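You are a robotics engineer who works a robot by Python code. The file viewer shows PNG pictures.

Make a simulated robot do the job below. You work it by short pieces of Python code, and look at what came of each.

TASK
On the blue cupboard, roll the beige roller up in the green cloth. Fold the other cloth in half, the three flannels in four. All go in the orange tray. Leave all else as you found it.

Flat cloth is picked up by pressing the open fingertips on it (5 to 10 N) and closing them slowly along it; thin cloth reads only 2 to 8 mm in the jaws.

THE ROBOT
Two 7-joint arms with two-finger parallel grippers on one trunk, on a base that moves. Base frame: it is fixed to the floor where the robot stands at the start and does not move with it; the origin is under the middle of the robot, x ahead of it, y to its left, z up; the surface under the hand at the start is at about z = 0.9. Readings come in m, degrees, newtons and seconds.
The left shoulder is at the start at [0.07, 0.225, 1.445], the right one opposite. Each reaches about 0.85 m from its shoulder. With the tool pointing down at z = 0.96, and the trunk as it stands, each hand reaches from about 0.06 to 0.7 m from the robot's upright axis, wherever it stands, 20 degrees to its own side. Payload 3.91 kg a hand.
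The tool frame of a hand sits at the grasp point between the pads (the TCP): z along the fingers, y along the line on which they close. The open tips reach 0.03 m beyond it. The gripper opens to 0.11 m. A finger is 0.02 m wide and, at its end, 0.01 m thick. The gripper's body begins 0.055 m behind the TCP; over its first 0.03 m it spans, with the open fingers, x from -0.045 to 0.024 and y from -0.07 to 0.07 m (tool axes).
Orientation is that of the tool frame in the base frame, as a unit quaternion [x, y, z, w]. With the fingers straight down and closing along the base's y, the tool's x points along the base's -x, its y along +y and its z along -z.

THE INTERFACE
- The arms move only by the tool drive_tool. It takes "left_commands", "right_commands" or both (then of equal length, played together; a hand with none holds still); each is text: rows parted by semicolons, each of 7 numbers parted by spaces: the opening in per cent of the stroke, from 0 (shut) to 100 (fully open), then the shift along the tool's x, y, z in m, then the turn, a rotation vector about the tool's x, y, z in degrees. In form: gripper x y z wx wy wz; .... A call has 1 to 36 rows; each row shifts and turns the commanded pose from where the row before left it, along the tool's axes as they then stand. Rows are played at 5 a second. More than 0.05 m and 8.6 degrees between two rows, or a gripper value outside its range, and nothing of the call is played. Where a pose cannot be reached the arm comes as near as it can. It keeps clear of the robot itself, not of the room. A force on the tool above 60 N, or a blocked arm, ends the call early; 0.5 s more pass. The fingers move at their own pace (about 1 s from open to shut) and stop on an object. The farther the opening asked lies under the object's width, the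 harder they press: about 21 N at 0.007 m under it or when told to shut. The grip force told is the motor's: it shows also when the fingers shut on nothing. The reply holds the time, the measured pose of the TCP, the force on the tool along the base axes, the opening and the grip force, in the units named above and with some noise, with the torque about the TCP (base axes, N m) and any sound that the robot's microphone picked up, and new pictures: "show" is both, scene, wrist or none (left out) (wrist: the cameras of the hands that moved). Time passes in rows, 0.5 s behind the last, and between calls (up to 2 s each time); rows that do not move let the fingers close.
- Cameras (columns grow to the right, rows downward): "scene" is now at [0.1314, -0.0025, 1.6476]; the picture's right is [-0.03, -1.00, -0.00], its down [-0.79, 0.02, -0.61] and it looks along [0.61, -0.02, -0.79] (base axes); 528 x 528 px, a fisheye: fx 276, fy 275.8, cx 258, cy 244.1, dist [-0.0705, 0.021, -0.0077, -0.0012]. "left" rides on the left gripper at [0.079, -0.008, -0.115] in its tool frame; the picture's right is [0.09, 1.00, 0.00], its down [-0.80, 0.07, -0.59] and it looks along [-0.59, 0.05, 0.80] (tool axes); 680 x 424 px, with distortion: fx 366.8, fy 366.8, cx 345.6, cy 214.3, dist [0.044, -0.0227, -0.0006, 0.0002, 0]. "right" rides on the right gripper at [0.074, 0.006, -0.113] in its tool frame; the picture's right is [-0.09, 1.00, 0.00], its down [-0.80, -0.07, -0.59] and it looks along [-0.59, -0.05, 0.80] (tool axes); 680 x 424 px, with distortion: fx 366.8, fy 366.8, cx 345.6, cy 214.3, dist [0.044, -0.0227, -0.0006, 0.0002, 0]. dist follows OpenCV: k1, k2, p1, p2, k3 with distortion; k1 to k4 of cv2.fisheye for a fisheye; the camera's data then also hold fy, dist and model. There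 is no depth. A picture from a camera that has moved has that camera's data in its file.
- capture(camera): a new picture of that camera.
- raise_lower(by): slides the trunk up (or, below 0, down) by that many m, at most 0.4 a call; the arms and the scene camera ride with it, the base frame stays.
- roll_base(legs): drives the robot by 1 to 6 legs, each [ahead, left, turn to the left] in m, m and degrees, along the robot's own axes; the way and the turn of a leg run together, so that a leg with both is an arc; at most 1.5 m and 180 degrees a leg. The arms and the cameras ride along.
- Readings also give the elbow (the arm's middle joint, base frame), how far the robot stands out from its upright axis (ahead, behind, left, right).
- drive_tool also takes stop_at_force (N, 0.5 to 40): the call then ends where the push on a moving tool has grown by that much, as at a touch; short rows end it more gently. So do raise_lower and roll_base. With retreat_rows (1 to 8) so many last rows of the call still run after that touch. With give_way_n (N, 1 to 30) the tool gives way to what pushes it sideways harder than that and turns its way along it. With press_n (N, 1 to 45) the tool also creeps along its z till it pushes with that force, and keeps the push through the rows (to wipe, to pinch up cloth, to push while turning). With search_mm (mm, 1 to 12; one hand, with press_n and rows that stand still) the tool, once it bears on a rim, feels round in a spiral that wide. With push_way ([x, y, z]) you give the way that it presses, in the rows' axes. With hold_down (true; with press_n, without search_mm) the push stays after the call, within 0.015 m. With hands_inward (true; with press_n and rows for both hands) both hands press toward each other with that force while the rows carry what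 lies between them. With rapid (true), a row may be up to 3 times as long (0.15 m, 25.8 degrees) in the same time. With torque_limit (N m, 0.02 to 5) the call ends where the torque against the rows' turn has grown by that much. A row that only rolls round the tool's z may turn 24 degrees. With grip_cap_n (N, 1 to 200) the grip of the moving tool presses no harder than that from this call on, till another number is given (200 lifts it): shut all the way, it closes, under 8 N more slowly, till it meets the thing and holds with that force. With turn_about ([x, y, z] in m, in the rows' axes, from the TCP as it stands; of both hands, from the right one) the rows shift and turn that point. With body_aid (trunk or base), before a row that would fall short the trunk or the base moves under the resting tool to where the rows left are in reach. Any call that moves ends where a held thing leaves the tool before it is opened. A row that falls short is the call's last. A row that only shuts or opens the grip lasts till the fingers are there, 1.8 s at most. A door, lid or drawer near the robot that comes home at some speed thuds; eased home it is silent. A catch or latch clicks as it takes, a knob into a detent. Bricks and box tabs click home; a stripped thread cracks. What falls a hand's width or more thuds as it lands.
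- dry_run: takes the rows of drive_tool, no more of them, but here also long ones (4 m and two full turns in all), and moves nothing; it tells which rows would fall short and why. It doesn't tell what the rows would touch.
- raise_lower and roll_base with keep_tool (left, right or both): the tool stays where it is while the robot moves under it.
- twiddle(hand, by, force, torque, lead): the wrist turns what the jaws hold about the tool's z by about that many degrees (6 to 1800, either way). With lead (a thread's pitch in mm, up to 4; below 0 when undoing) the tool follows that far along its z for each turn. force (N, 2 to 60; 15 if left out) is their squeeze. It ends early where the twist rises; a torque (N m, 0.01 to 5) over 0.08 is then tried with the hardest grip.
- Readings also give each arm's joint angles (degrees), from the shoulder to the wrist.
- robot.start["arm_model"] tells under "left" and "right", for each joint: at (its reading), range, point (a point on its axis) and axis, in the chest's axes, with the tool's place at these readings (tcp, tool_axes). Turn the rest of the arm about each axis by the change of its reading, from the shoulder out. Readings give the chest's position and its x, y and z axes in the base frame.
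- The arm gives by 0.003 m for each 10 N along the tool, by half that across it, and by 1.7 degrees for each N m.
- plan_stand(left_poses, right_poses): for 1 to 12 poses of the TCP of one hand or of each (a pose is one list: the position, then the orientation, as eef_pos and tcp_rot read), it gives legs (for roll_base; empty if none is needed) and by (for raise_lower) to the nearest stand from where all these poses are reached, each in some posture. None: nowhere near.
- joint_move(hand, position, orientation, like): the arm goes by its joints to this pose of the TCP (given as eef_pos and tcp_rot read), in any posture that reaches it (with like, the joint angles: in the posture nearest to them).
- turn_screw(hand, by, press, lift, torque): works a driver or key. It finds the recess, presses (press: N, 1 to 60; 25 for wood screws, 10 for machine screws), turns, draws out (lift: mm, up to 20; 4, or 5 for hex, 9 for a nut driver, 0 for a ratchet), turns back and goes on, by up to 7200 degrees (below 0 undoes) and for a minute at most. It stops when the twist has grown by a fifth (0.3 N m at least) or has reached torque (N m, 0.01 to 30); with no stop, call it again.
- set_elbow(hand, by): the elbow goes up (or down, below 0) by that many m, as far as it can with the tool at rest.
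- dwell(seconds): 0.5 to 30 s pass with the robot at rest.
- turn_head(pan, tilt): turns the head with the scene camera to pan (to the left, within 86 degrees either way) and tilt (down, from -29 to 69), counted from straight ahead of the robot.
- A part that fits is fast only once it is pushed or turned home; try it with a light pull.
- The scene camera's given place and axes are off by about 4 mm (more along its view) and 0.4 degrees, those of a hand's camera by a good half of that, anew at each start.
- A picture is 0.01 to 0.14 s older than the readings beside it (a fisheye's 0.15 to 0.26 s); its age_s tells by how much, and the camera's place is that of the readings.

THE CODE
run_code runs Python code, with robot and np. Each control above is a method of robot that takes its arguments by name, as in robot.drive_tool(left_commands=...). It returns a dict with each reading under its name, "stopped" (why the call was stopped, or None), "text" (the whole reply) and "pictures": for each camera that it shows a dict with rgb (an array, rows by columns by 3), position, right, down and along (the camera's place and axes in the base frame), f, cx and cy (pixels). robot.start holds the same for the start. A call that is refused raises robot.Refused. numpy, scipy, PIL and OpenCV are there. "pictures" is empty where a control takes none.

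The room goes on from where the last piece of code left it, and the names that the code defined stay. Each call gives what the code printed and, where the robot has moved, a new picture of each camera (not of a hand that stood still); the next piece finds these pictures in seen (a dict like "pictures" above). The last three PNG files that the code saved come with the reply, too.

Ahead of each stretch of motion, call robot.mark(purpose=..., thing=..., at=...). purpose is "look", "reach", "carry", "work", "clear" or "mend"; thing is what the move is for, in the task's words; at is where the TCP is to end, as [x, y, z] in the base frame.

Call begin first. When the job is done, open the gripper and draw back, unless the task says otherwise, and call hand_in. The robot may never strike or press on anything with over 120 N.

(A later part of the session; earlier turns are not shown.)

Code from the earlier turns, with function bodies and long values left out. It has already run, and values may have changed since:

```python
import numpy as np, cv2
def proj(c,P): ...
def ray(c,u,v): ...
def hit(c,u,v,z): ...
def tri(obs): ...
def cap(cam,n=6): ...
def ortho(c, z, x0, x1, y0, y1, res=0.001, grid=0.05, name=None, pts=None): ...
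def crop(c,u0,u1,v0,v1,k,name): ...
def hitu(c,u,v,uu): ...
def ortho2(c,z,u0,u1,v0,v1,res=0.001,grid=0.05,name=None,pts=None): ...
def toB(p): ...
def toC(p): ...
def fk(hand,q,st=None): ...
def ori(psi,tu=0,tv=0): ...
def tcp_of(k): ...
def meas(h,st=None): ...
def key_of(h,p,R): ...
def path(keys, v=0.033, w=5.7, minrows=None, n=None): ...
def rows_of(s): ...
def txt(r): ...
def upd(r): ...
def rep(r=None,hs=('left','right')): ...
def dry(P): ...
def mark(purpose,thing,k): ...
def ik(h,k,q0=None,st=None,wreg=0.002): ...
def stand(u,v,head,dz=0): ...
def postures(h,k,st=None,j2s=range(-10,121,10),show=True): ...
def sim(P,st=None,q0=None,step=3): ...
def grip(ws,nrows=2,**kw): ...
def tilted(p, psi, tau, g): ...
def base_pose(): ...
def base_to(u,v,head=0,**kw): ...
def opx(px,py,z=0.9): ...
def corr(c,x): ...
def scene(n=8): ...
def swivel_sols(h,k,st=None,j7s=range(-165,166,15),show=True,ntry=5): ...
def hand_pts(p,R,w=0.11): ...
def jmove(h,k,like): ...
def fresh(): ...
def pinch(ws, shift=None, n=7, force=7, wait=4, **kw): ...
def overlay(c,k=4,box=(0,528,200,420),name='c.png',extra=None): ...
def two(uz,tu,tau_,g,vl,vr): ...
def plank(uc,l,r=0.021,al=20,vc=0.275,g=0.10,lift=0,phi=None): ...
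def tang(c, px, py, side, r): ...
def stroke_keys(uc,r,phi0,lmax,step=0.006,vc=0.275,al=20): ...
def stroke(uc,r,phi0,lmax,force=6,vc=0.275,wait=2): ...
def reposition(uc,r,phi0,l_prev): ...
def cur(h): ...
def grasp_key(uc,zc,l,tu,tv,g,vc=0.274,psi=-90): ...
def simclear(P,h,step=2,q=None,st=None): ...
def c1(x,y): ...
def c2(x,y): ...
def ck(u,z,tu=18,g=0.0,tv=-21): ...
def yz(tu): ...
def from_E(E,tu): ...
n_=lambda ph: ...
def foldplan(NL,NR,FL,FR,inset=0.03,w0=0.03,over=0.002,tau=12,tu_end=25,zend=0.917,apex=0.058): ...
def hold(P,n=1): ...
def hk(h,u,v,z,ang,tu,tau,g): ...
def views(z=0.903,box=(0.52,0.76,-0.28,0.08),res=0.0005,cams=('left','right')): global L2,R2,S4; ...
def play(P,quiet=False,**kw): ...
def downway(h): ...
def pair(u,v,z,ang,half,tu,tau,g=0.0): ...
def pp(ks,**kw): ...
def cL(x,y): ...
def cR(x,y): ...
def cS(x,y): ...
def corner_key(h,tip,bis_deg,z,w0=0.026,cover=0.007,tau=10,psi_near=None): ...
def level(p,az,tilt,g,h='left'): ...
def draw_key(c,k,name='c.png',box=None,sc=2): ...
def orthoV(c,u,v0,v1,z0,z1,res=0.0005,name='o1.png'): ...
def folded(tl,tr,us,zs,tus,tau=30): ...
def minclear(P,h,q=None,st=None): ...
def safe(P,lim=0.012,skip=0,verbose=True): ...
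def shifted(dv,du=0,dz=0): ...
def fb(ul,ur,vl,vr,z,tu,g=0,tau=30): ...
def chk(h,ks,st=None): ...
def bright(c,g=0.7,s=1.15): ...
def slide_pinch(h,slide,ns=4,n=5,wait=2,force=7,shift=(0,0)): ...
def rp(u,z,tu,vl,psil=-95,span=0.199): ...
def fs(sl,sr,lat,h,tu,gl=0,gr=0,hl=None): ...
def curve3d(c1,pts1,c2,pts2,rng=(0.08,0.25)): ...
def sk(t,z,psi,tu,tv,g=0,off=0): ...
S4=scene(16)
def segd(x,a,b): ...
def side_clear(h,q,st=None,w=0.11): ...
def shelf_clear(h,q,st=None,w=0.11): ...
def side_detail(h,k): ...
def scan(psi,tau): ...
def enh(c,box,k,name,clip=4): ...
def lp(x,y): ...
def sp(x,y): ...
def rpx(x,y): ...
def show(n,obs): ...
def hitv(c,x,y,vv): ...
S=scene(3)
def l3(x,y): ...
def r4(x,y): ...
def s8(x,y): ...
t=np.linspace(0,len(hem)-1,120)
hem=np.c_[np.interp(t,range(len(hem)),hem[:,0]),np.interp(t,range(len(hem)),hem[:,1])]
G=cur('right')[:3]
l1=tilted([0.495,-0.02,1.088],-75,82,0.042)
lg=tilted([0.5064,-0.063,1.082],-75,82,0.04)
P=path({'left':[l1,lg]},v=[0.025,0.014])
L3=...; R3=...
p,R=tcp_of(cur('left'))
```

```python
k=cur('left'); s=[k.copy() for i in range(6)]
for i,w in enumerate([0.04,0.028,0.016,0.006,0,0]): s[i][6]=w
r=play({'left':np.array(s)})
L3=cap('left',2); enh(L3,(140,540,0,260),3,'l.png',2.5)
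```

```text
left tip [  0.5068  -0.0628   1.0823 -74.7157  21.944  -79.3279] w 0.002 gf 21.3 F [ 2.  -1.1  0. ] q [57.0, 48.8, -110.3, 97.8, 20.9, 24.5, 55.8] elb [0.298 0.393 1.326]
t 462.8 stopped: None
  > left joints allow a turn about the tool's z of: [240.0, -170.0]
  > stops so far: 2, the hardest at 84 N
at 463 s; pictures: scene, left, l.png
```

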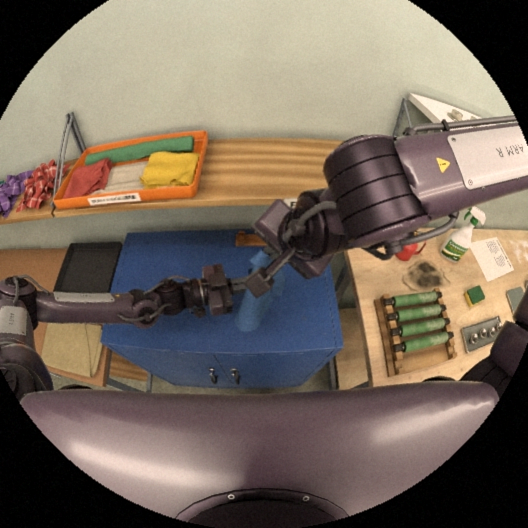

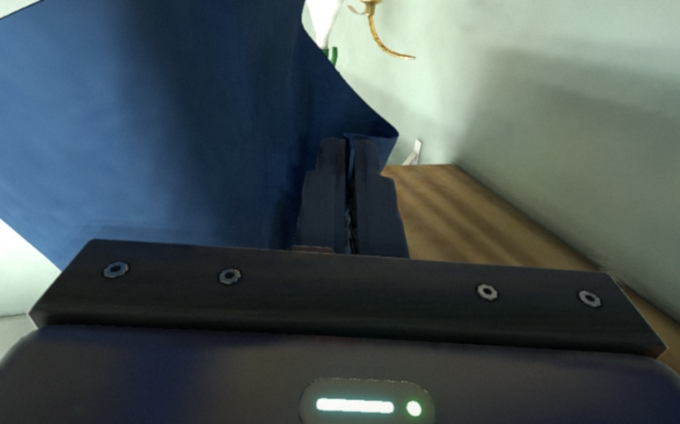

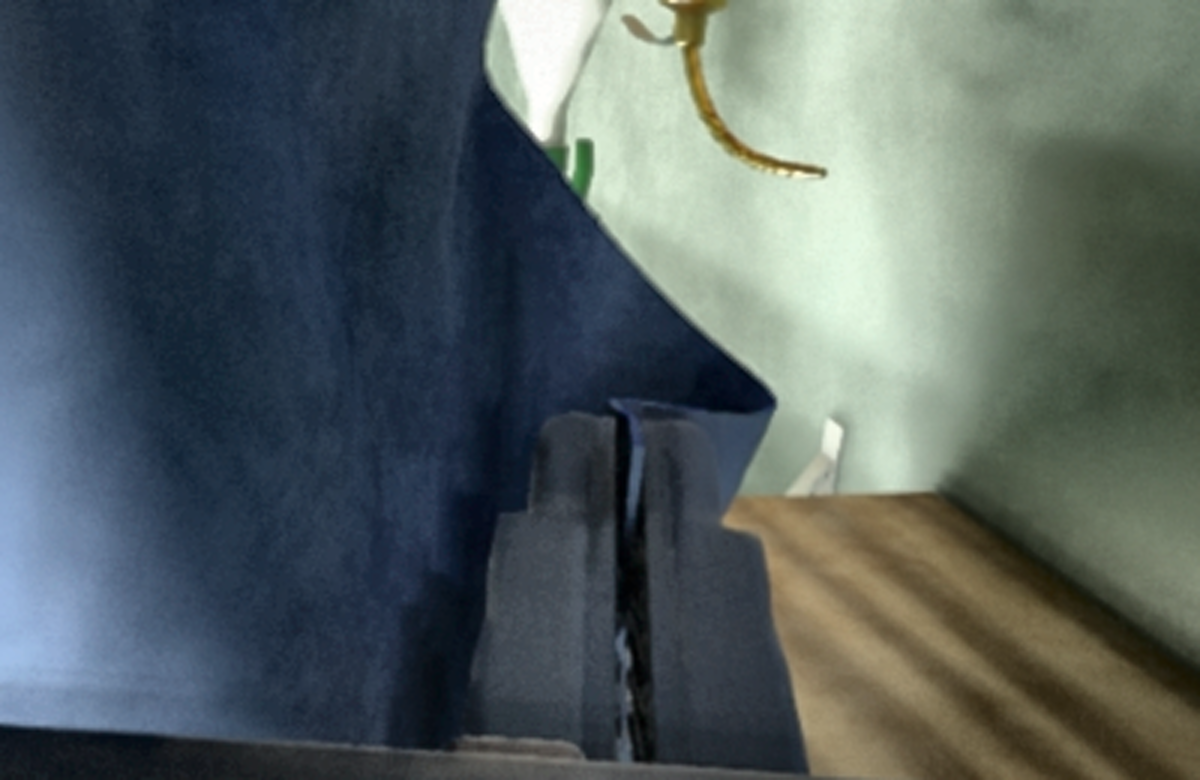

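```python
Rk=[[0.462,-0.06,1.255,306,25,13,0],[0.455,-0.01,1.235,284,21,12,0],[0.44,0.055,1.205,270,16,10,0]]
Lk=[[0.50,0.025,1.10,-78,20,-66,0],[0.47,0.15,1.15,-85,17,-42,0],[0.44,0.25,1.205,-90,16,-20,0]]
P=path({'right':Rk,'left':Lk},v=0.028,w=5.5)
print(np.linalg.norm(P['left'][:,:3]-P['right'][:,:3],axis=1).round(3))
mark('work','blue flannel',Lk[-1])
if safe(P):
    r=play(P)
    S=scene(3); crop(bright(S,0.7,1.3),80,280,190,350,6,'c.png')
```

```text
[0.182 0.18  0.179 0.18  0.181 0.181 0.18  0.18  0.181 0.183 0.184 0.187 0.191 0.195]
right min clearance 0.112 at 23/27 ikerr 0.00 qend [ 122.    1. -108.  113.  -58.    4.  -67.]
left min clearance 0.066 at 12/27 ikerr 0.00 qend [101.  97. -94. 131. -71.  10.  37.]
13 rows: every row is in reach
right tip [  0.4396   0.056    1.2057 269.6753  15.7274  10.1385] w 0.0026 gf 21.0 F [0.6 0.5 2.3] q [122.1, 1.6, -107.6, 113.6, -58.6, 4.3, -66.1] elb [ 0.383 -0.259  1.6  ]
left tip [  0.4416   0.2505   1.2065 -90.1497  15.7302 -20.0163] w 0.002 gf 20.8 F [-0.3 -0.2 -0.9] q [103.7, 97.3, -95.9, 131.6, -72.3, 10.9, 37.0] elb [0.106 0.479 1.44 ]
t 466.5 stopped: None
  > left joints allow a turn about the tool's z of: [210.0, -130.0]
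  > right joints allow a turn about the tool's z of: [240.0, -120.0]
  > stops so far: 2, the hardest at 84 N
at 467 s; pictures: scene, right, left, c.png
```

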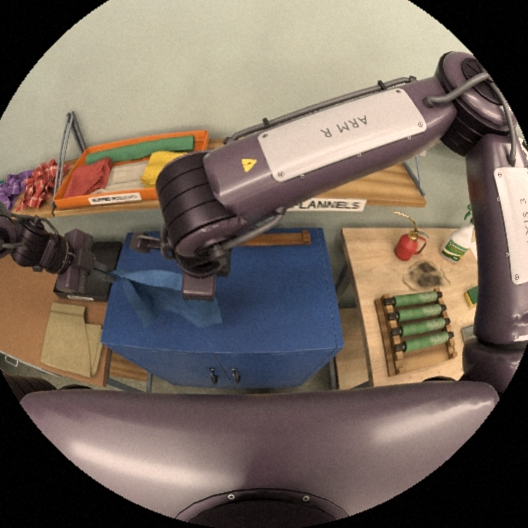

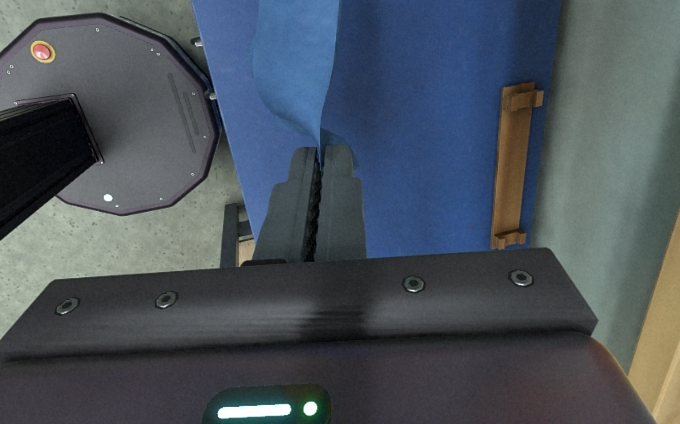

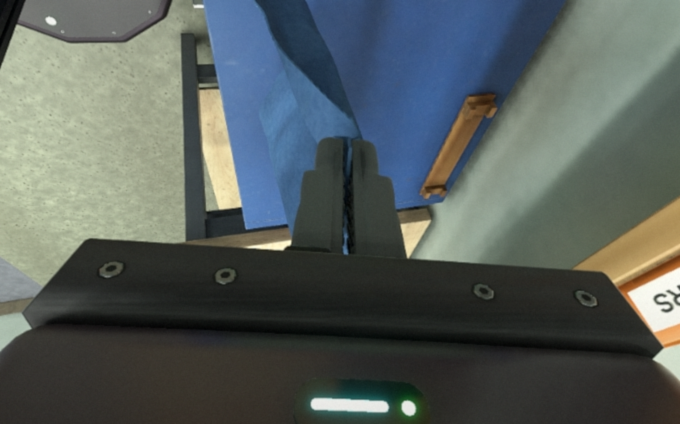

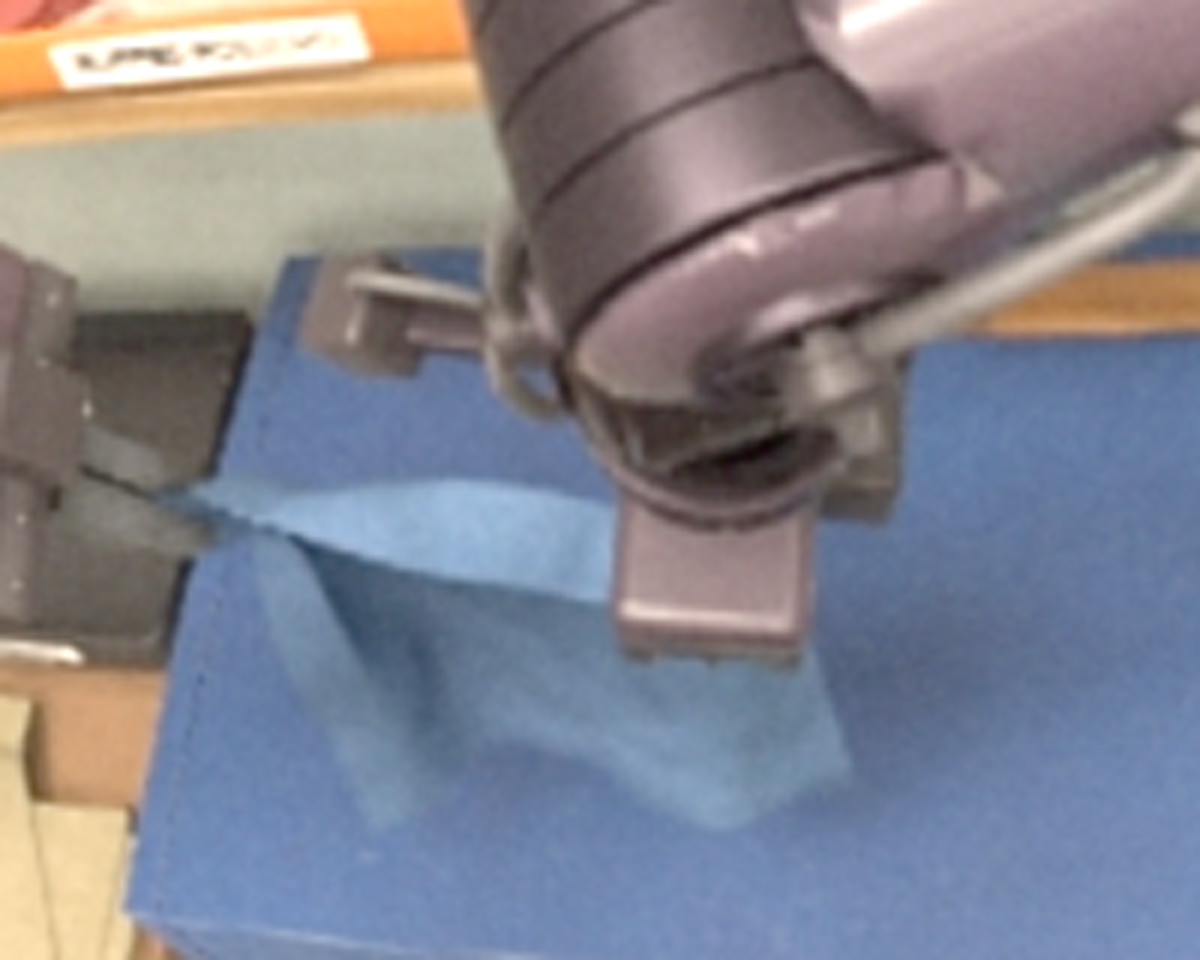

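```python
robot.mark(purpose='carry',thing='blue flannel',at=[float(x) for x in toB(np.array([0.44,0.443,1.23]))])
r=base_to(0.053,0.146,0)
```

```text
base [0.051 0.144 0.2  ] [0.42, 0.26, 0.6, 0.28]
left tip [  0.4357   0.4443   1.2053 -89.9839  15.6704 -20.0674] w 0.002 gf 20.4 F [-1.1 -1.9  0.2] q [103.6, 97.3, -95.9, 131.6, -72.2, 10.8, 37.1] elb [0.1   0.671 1.44 ]
right tip [  0.4342   0.2505   1.2053 270.0904  15.8488  10.0265] w 0.0026 gf 21.2 F [-1.2 -0.6  0.8] q [122.1, 1.4, -107.6, 113.6, -58.7, 4.2, -66.2] elb [ 0.38  -0.066  1.6  ]
t 469.5 stopped: None
  > stops so far: 2, the hardest at 84 N
at 470 s; pictures: scene, right, left
```

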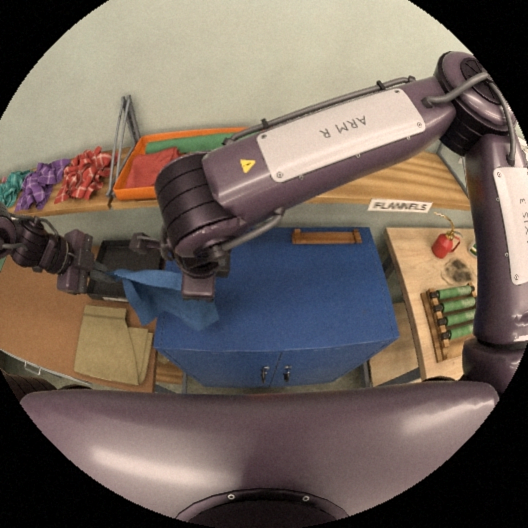

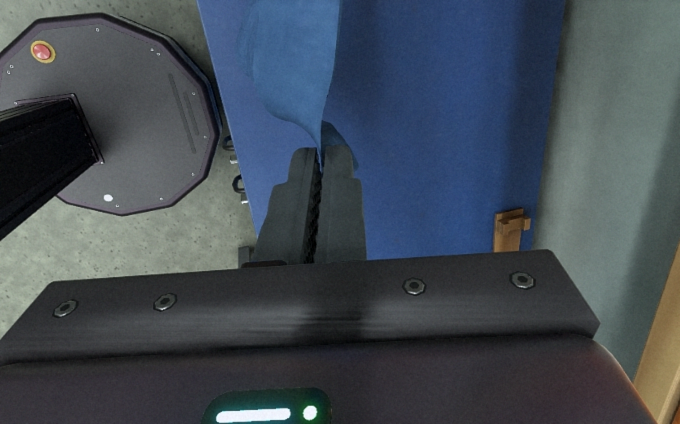

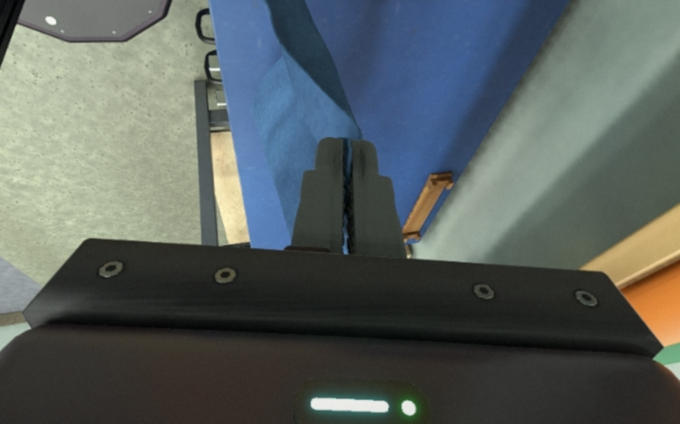

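```python
def bk(u,z,tu,vl=0.459,span=0.225,dz=0.018,tvl=-15,tvr=14,gl=0,gr=0,du=0): return [u,vl,z+dz,-90,tu,tvl,gl],[u+du,vl-span,z,270,tu,tvr,gr]
ks=[bk(0.43,1.15,13),bk(0.44,1.11,15),bk(0.50,1.06,22),bk(0.562,1.004,30),bk(0.602,0.967,35),bk(0.575,0.967,30),bk(0.54,0.957,26),bk(0.50,0.916,22,dz=0)]
chk('left',[k[0] for k in ks]); chk('right',[k[1] for k in ks])
```

```text
[  0.43    0.459   1.168 -90.     13.    -15.      0.   ] [100.  94. -99. 129. -72.   4.  36.] 0.0 clr 0.112 [[0.12, 0.68, 1.44], [0.36, 0.53, 1.45]]
[  0.44    0.459   1.128 -90.     15.    -15.      0.   ] [  95.   93. -105.  127.  -62.   -1.   32.] 0.0 clr 0.108 [[0.12, 0.68, 1.44], [0.37, 0.54, 1.4]]
[  0.5     0.459   1.078 -90.     22.    -15.      0.   ] [  88.   85. -110.  117.  -44.   -7.   26.] 0.0 clr 0.078 [[0.16, 0.67, 1.44], [0.4, 0.54, 1.34]]
[  0.562   0.459   1.022 -90.     30.    -15.      0.   ] [  79.   75. -113.  105.  -24.   -9.   21.] 0.0 clr 0.076 [[0.21, 0.66, 1.42], [0.42, 0.54, 1.27]]
[  0.602   0.459   0.985 -90.     35.    -15.      0.   ] [  73.   67. -114.   94.  -12.   -9.   19.] 0.0 clr 0.081 [[0.24, 0.64, 1.4], [0.44, 0.54, 1.22]]
[  0.575   0.459   0.985 -90.     30.    -15.      0.   ] [  75.   69. -114.   97.  -19.   -8.   20.] 0.0 clr 0.085 [[0.23, 0.65, 1.4], [0.43, 0.54, 1.23]]
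[  0.54    0.459   0.975 -90.     26.    -15.      0.   ] [  75.   71. -115.  101.  -21.   -8.   21.] 0.0 clr 0.105 [[0.22, 0.66, 1.41], [0.42, 0.54, 1.23]]
[  0.5     0.459   0.916 -90.     22.    -15.      0.   ] [  68.   68. -119.   97.  -16.   -7.   20.] 0.0 clr 0.156 [[0.23, 0.65, 1.39], [0.39, 0.54, 1.18]]
[  0.43    0.234   1.15  270.     13.     14.      0.   ] [ 115.    6. -115.  116.  -51.   -4.  -71.] 0.0 clr 0.112 [[0.4, -0.09, 1.57], [0.37, 0.16, 1.43]]
[  0.44    0.234   1.11  270.     15.     14.      0.   ] [ 110.    3. -119.  113.  -47.  -10.  -73.] 0.0 clr 0.111 [[0.41, -0.07, 1.54], [0.38, 0.17, 1.39]]
[  0.5     0.234   1.06  270.     22.     14.      0.   ] [ 104.   -0. -127.  103.  -41.  -18.  -80.] 0.0 clr 0.084 [[0.41, -0.06, 1.51], [0.41, 0.17, 1.33]]
[  0.562   0.234   1.004 270.     30.     14.      0.   ] [  96.   -5. -136.   89.  -32.  -24.  -87.] 0.0 clr 0.084 [[0.42, -0.03, 1.46], [0.45, 0.17, 1.26]]
[  0.602   0.234   0.967 270.     35.     14.      0.   ] [  89.   -8. -141.   78.  -25.  -26.  -91.] 0.0 clr 0.067 [[0.42, -0.02, 1.43], [0.47, 0.17, 1.21]]
[  0.575   0.234   0.967 270.     30.     14.      0.   ] [  91.   -7. -139.   81.  -27.  -23.  -90.] 0.0 clr 0.074 [[0.42, -0.02, 1.44], [0.46, 0.17, 1.22]]
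[  0.54    0.234   0.957 270.     26.     14.      0.   ] [  90.   -7. -138.   85.  -28.  -23.  -89.] 0.0 clr 0.091 [[0.42, -0.02, 1.43], [0.44, 0.17, 1.22]]
[  0.5     0.234   0.916 270.     22.     14.      0.   ] [  85.   -8. -140.   84.  -27.  -23.  -89.] 0.0 clr 0.12 [[0.41, -0.02, 1.41], [0.42, 0.17, 1.19]]
at 470 s; pictures: none, as the robot has not moved
```

```python
k=bk(0.43,1.155,13)
P=pp([k],v=0.014)
mark('work','blue flannel',k[0])
if safe(P):
    r=play(P)
    for i in range(8): robot.capture(camera='scene')
    S=scene(3); crop(bright(S,0.7,1.3),80,280,200,360,6,'c.png')
    L3=cap('left',2); R3=cap('right',2); enh(L3,(200,440,0,260),4,'l.png',2.5); enh(R3,(200,440,0,260),4,'r.png',2.5)
```

```text
left min clearance 0.112 at 6/9 ikerr 0.00 qend [101.  94. -99. 129. -73.   5.  36.]
right min clearance 0.112 at 8/9 ikerr 0.00 qend [ 115.    6. -114.  116.  -51.   -3.  -71.]
4 rows: every row is in reach
left tip [  0.4299   0.4557   1.1734 -89.8983  13.0331 -14.9134] w 0.002 gf 21.4 F [-0.6 -9.   0.5] q [99.9, 94.9, -97.8, 130.5, -72.8, 5.1, 36.3] elb [0.112 0.671 1.442]
right tip [  0.4291   0.2348   1.1563 270.1017  13.0646  14.6294] w 0.0026 gf 21.4 F [-2.2  7.9  2.3] q [115.3, 6.2, -113.4, 117.0, -51.4, -3.9, -70.0] elb [ 0.396 -0.093  1.567]
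t 471.4 stopped: None
  > left joints allow a turn about the tool's z of: [200.0, -130.0]
  > right joints allow a turn about the tool's z of: [250.0, -110.0]
  > stops so far: 2, the hardest at 84 N
at 474 s; pictures: scene, right, left, c.png, l.png, r.png
```

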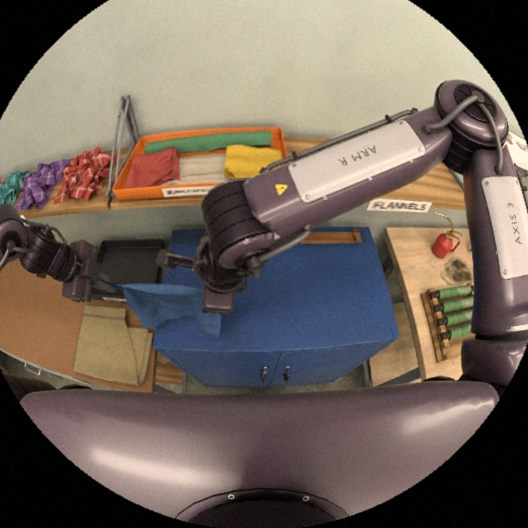

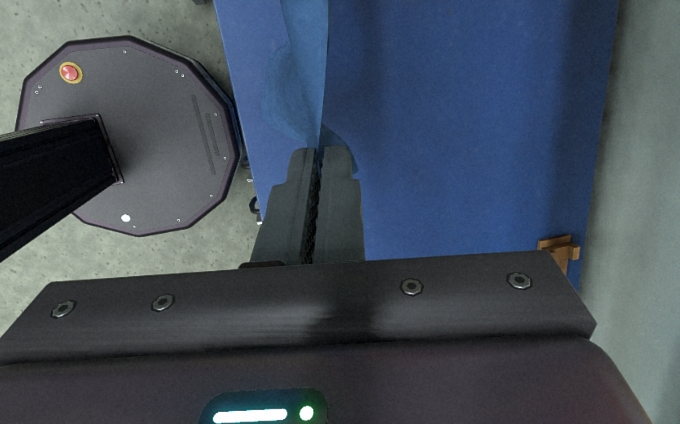

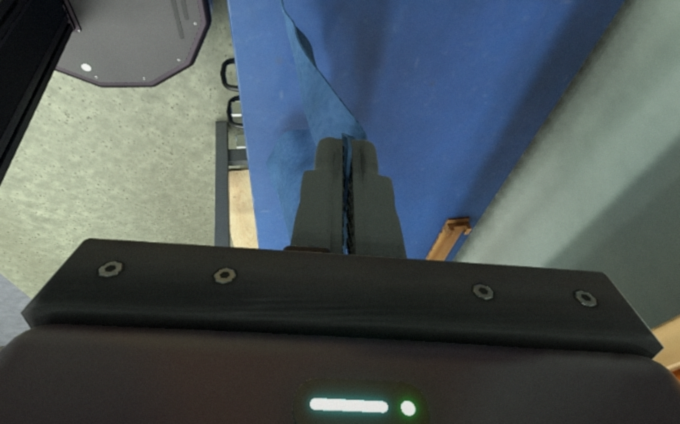

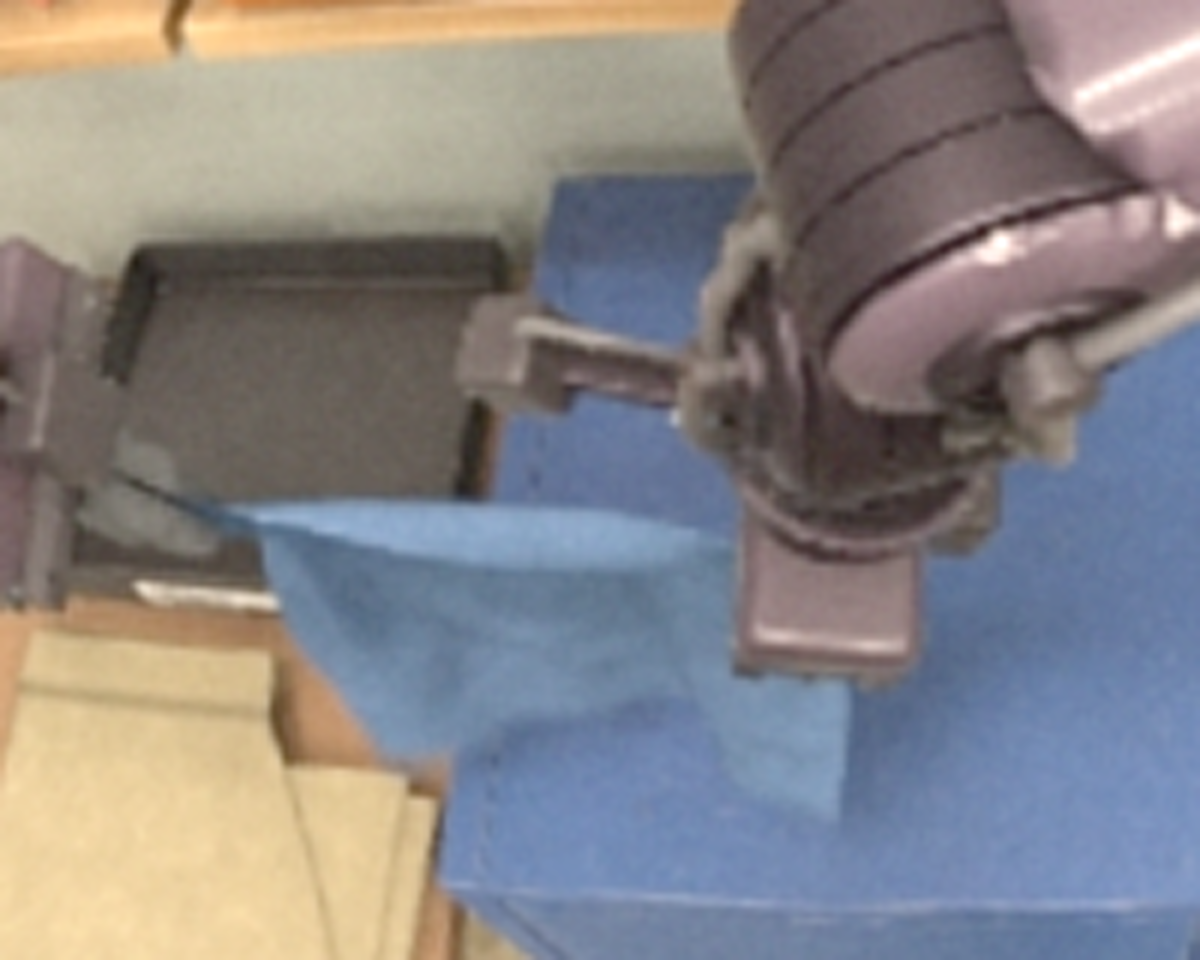

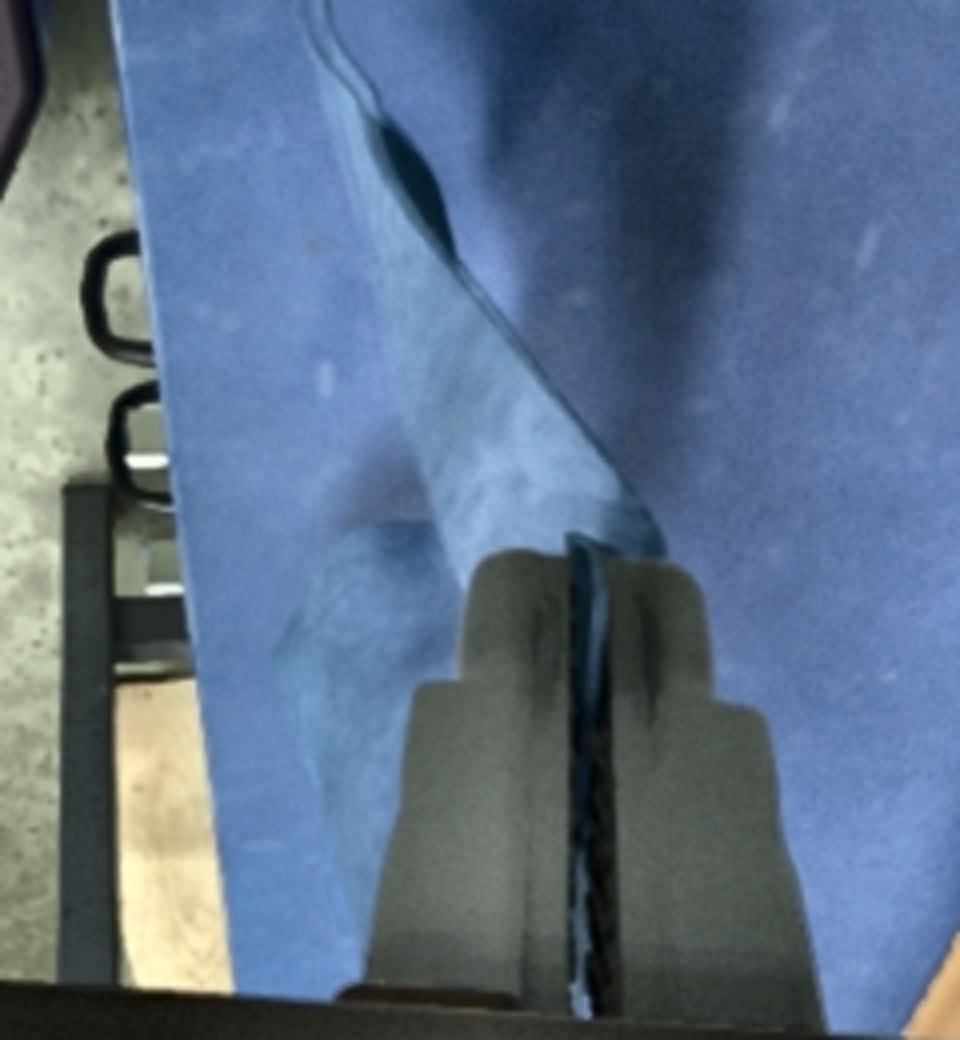

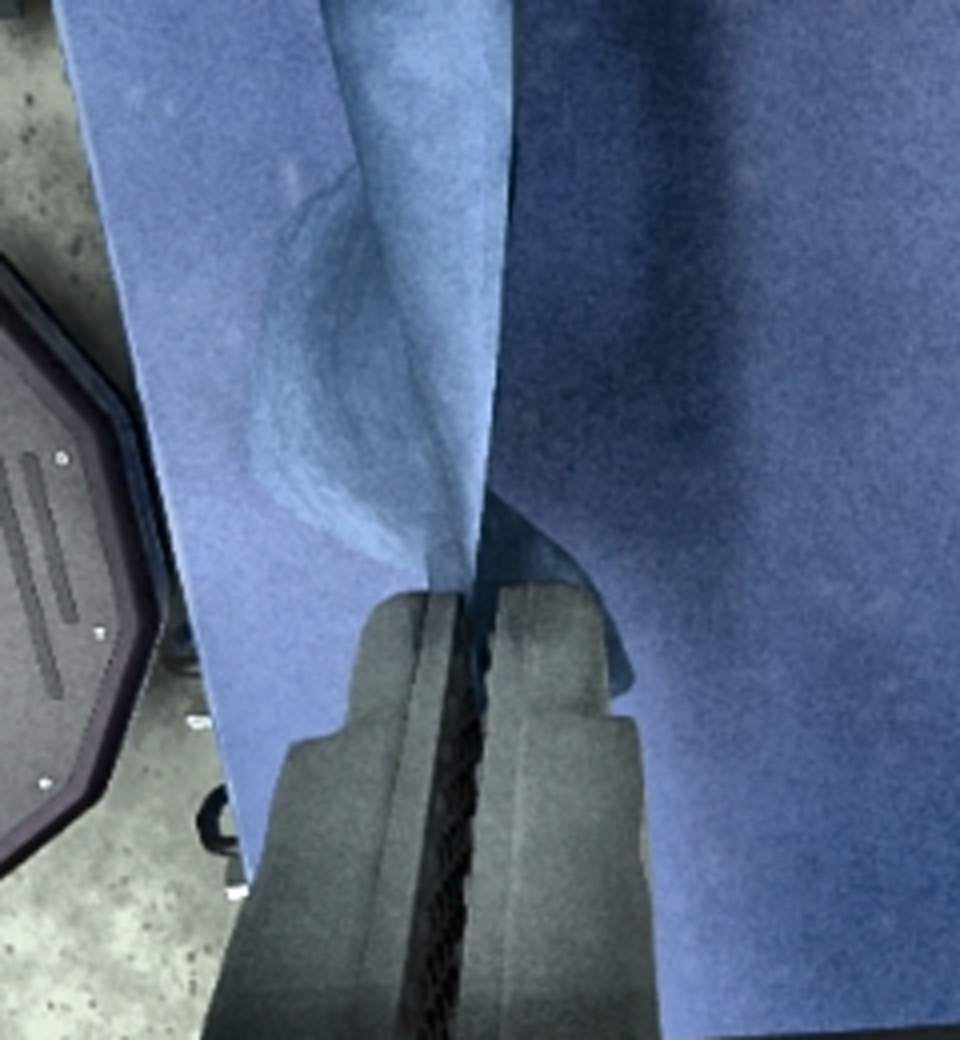

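```python
def s6(x,y): return (80+x/6-0.5,200+y/6-0.5)
def h4(x,y): return (200+x/4-0.5,y/4-0.5)
G=cur('right')[:3]
show('Llobe',[(L3,*h4(275,655)),(S,*s6(400,758))])
show('Rlobe',[(R3,*h4(250,450)),(S,*s6(760,805))])
show('Rlobe2',[(R3,*h4(255,470)),(S,*s6(838,822))])
for nm,px in(('BR',(838,822)),('BRl',(740,790)),('mid',(650,700)),('mid2',(510,725)),('BL',(400,758))):
    print(nm,[toC(hit(S,*s6(*px),z)).round(3).tolist() for z in(0.90,0.93,0.96)])
```

```text
Llobe [0.387 0.386 1.095] [array([-16.1,  -4.5]), array([ 1.2, -4.6])] dist 0.168
Rlobe [0.399 0.255 1.012] [array([-9.2, -8.9]), array([ 3. , -2.1])] dist 0.149
Rlobe2 [0.404 0.238 0.957] [array([0.7, 0.7]), array([-0.3,  0.1])] dist 0.201
BR [[0.422, 0.245, 0.9], [0.413, 0.241, 0.93], [0.403, 0.237, 0.96]]
BRl [[0.438, 0.293, 0.9], [0.428, 0.287, 0.93], [0.417, 0.281, 0.96]]
mid [[0.484, 0.342, 0.9], [0.472, 0.334, 0.93], [0.46, 0.326, 0.96]]
mid2 [[0.467, 0.414, 0.9], [0.456, 0.404, 0.93], [0.444, 0.393, 0.96]]
BL [[0.445, 0.473, 0.9], [0.434, 0.46, 0.93], [0.424, 0.446, 0.96]]
at 474 s; pictures: none, as the robot has not moved
```

```python
kw=dict(vl=0.457,span=0.212)
ks=[bk(0.44,1.098,15,dz=0.016,**kw),bk(0.50,1.05,22,dz=0.016,**kw),bk(0.556,1.0,29,dz=0.016,**kw),bk(0.592,0.966,33,dz=0.016,**kw)]
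P=pp(ks,v=0.022)
mark('work','blue flannel',ks[-1][0])
if safe(P):
    r=play(P)
    views(z=0.902,box=(0.40,0.66,0.18,0.52),res=0.0005)
```

```text
left min clearance 0.075 at 16/25 ikerr 0.00 qend [  74.   67. -115.   95.  -14.   -8.   20.]
right min clearance 0.070 at 24/25 ikerr 0.00 qend [  89.  -10. -140.   77.  -27.  -24.  -90.]
12 rows: every row is in reach
left tip [  0.5913   0.4583   0.9827 -90.2059  32.9661 -15.1918] w 0.002 gf 20.5 F [-1.3 -2.1 -1.9] q [75.3, 68.1, -116.7, 96.2, -13.4, -8.3, 19.5] elb [0.239 0.642 1.405]
right tip [  0.5922   0.2414   0.965  270.0318  32.6938  13.5436] w 0.0026 gf 21.1 F [-1.6  1.5  1.2] q [82.4, -1.8, -128.2, 77.5, -31.5, -30.1, -103.1] elb [ 0.417 -0.053  1.395]
t 477.1 stopped: None
  > left joints allow a turn about the tool's z of: [200.0, -160.0]
  > right joints allow a turn about the tool's z of: [280.0, -90.0]
  > stops so far: 2, the hardest at 84 N
at 477 s; pictures: scene, right, left, o1.png
```

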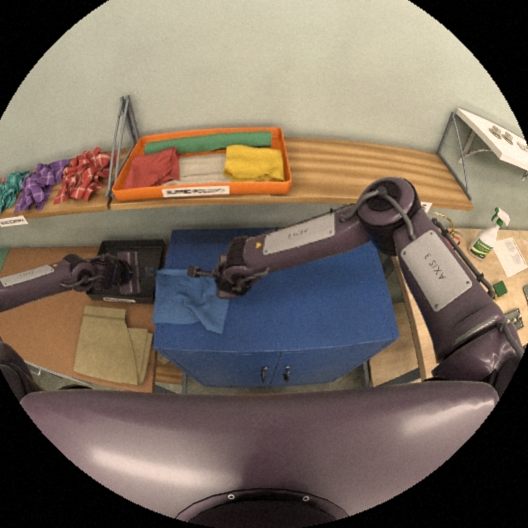

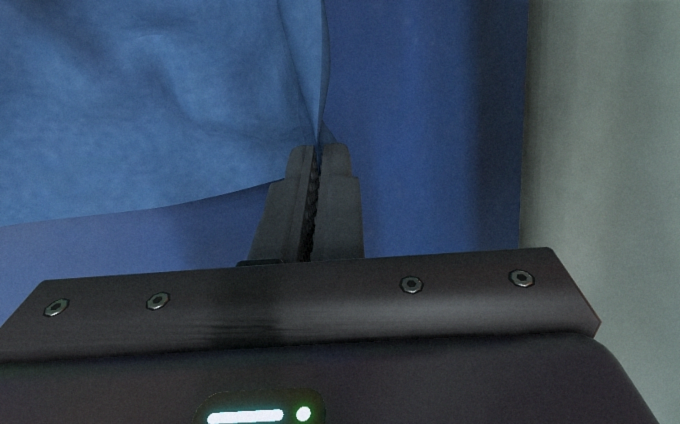

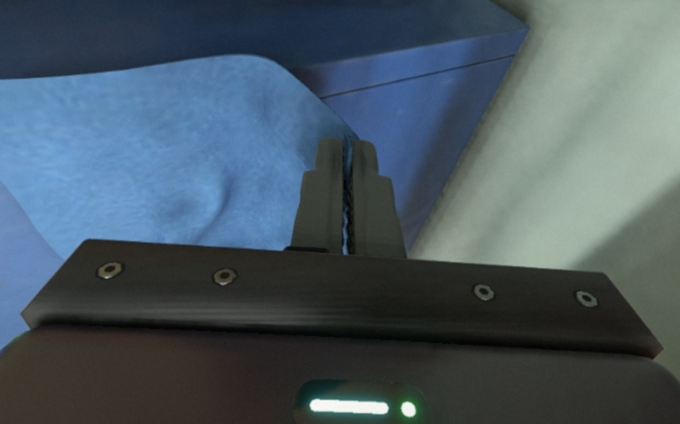

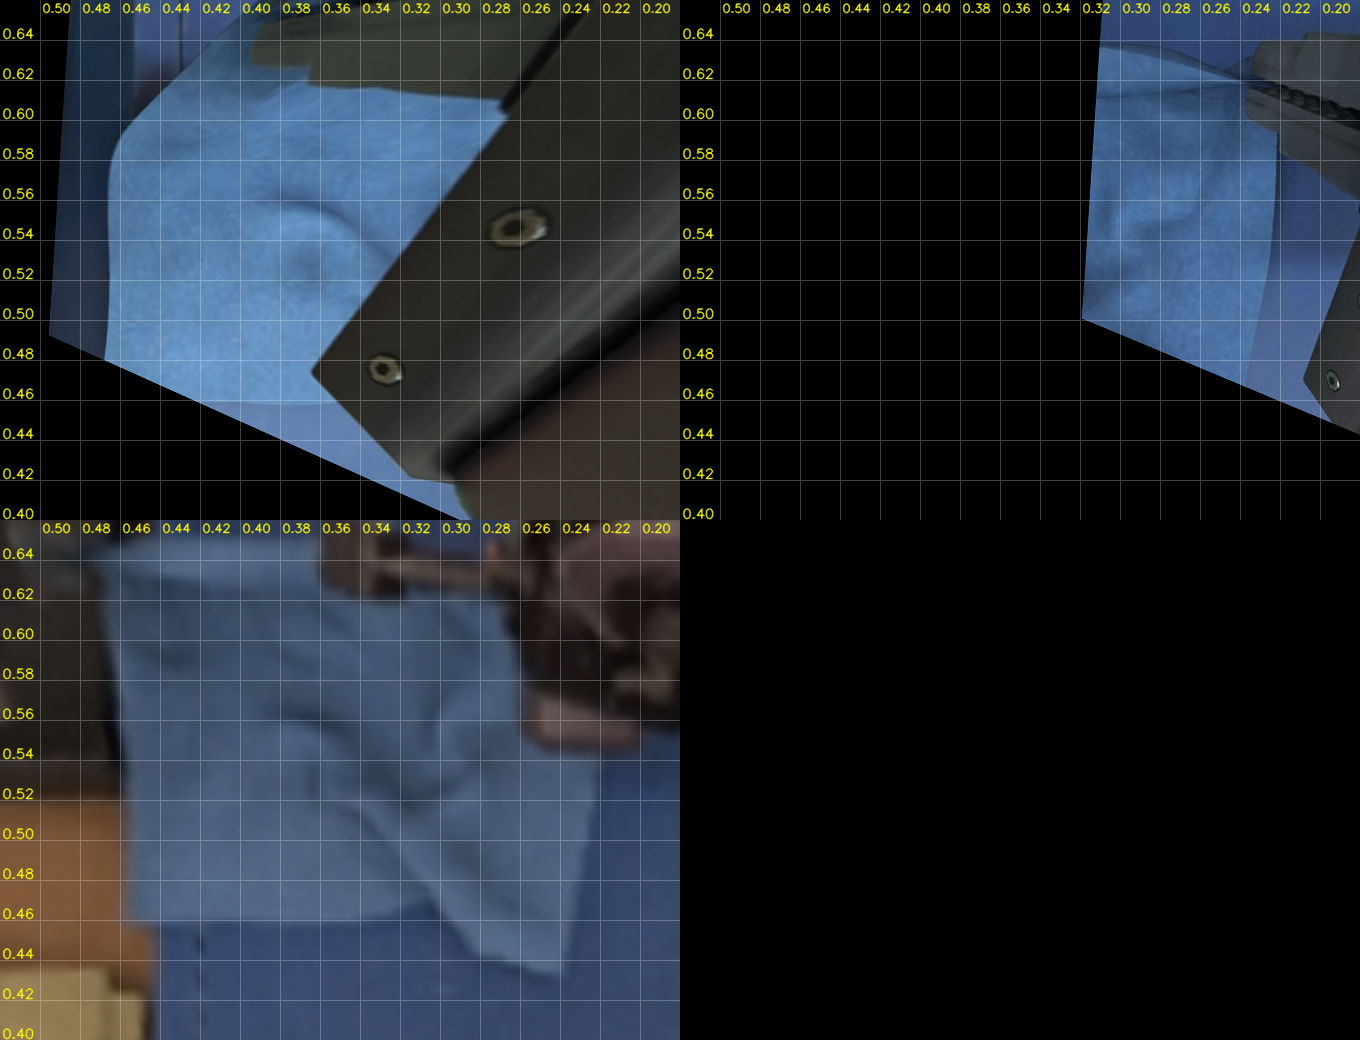

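```python
S=scene(16); enh(S,(140,250,255,345),10,'c.png',3)
```

```text
at 477 s; pictures: c.png
```

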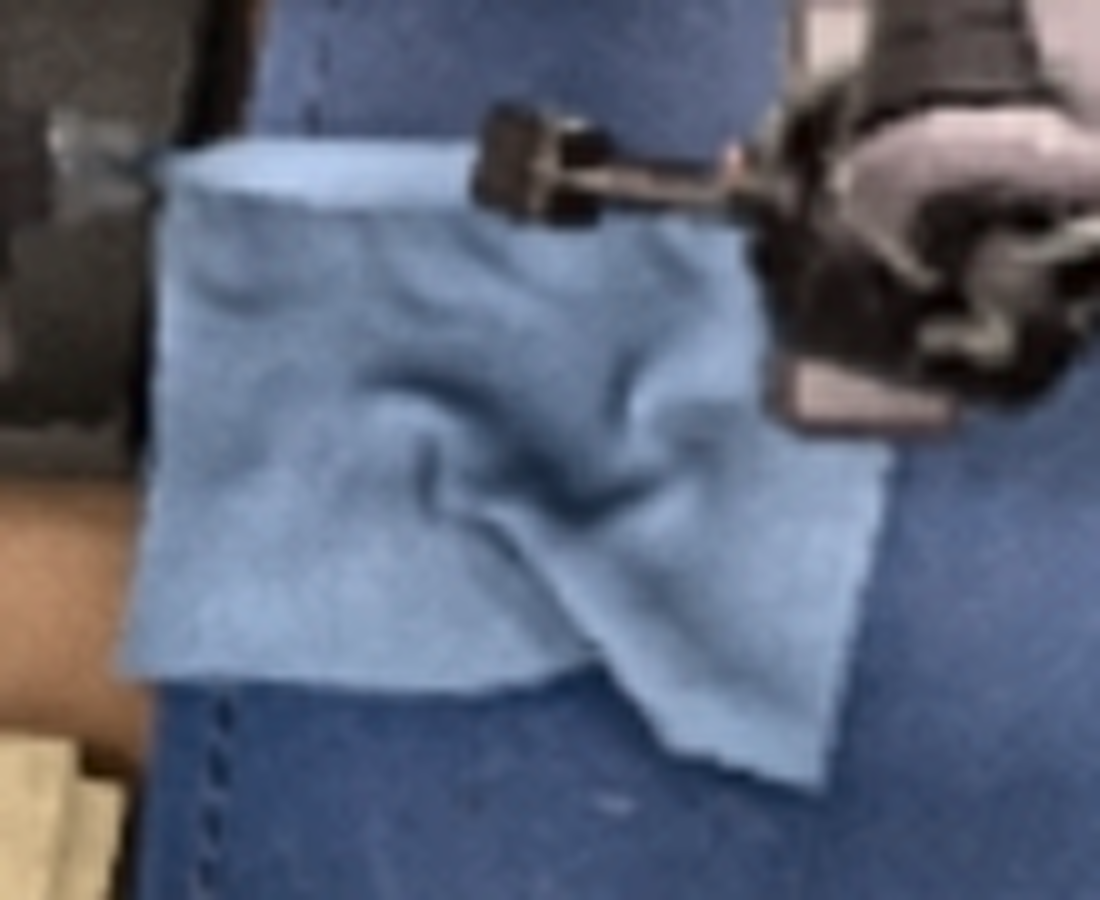

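```python
kl=[0.630,0.466,0.971,-90,37,-15,0]; kr=[0.646,0.252,0.964,270,38,14,0]
P=pp([(kl,kr)],v=0.014)
mark('work','blue flannel',kl)
if safe(P):
    r=play(P)
    views(z=0.902,box=(0.42,0.68,0.18,0.52),res=0.0005)
    enh(S4,(140,250,240,340),10,'c.png',3)
```

```text
left min clearance 0.078 at 8/9 ikerr 0.00 qend [  72.   62. -116.   87.   -8.   -6.   20.]
right min clearance 0.043 at 8/9 ikerr 0.00 qend [  80.   -6. -131.   65.  -26.  -27. -107.]
4 rows: every row is in reach
left tip [  0.6316   0.4665   0.9718 -90.0342  37.0313 -14.8876] w 0.002 gf 20.5 F [-0.4 -0.9 -1.2] q [72.2, 62.7, -115.8, 87.5, -7.7, -6.3, 19.1] elb [0.261 0.629 1.392]
right tip [  0.6469   0.2523   0.9639 270.0696  37.9619  14.1943] w 0.0026 gf 21.0 F [-2.3  0.8  2. ] q [78.2, -4.1, -127.3, 65.8, -26.3, -29.5, -111.1] elb [ 0.41  -0.041  1.375]
t 479.0 stopped: None
  > left joints allow a turn about the tool's z of: [200.0, -170.0]
  > right joints allow a turn about the tool's z of: [230.0, -80.0]
  > stops so far: 2, the hardest at 84 N
at 479 s; pictures: scene, right, left, o1.png, c.png
```

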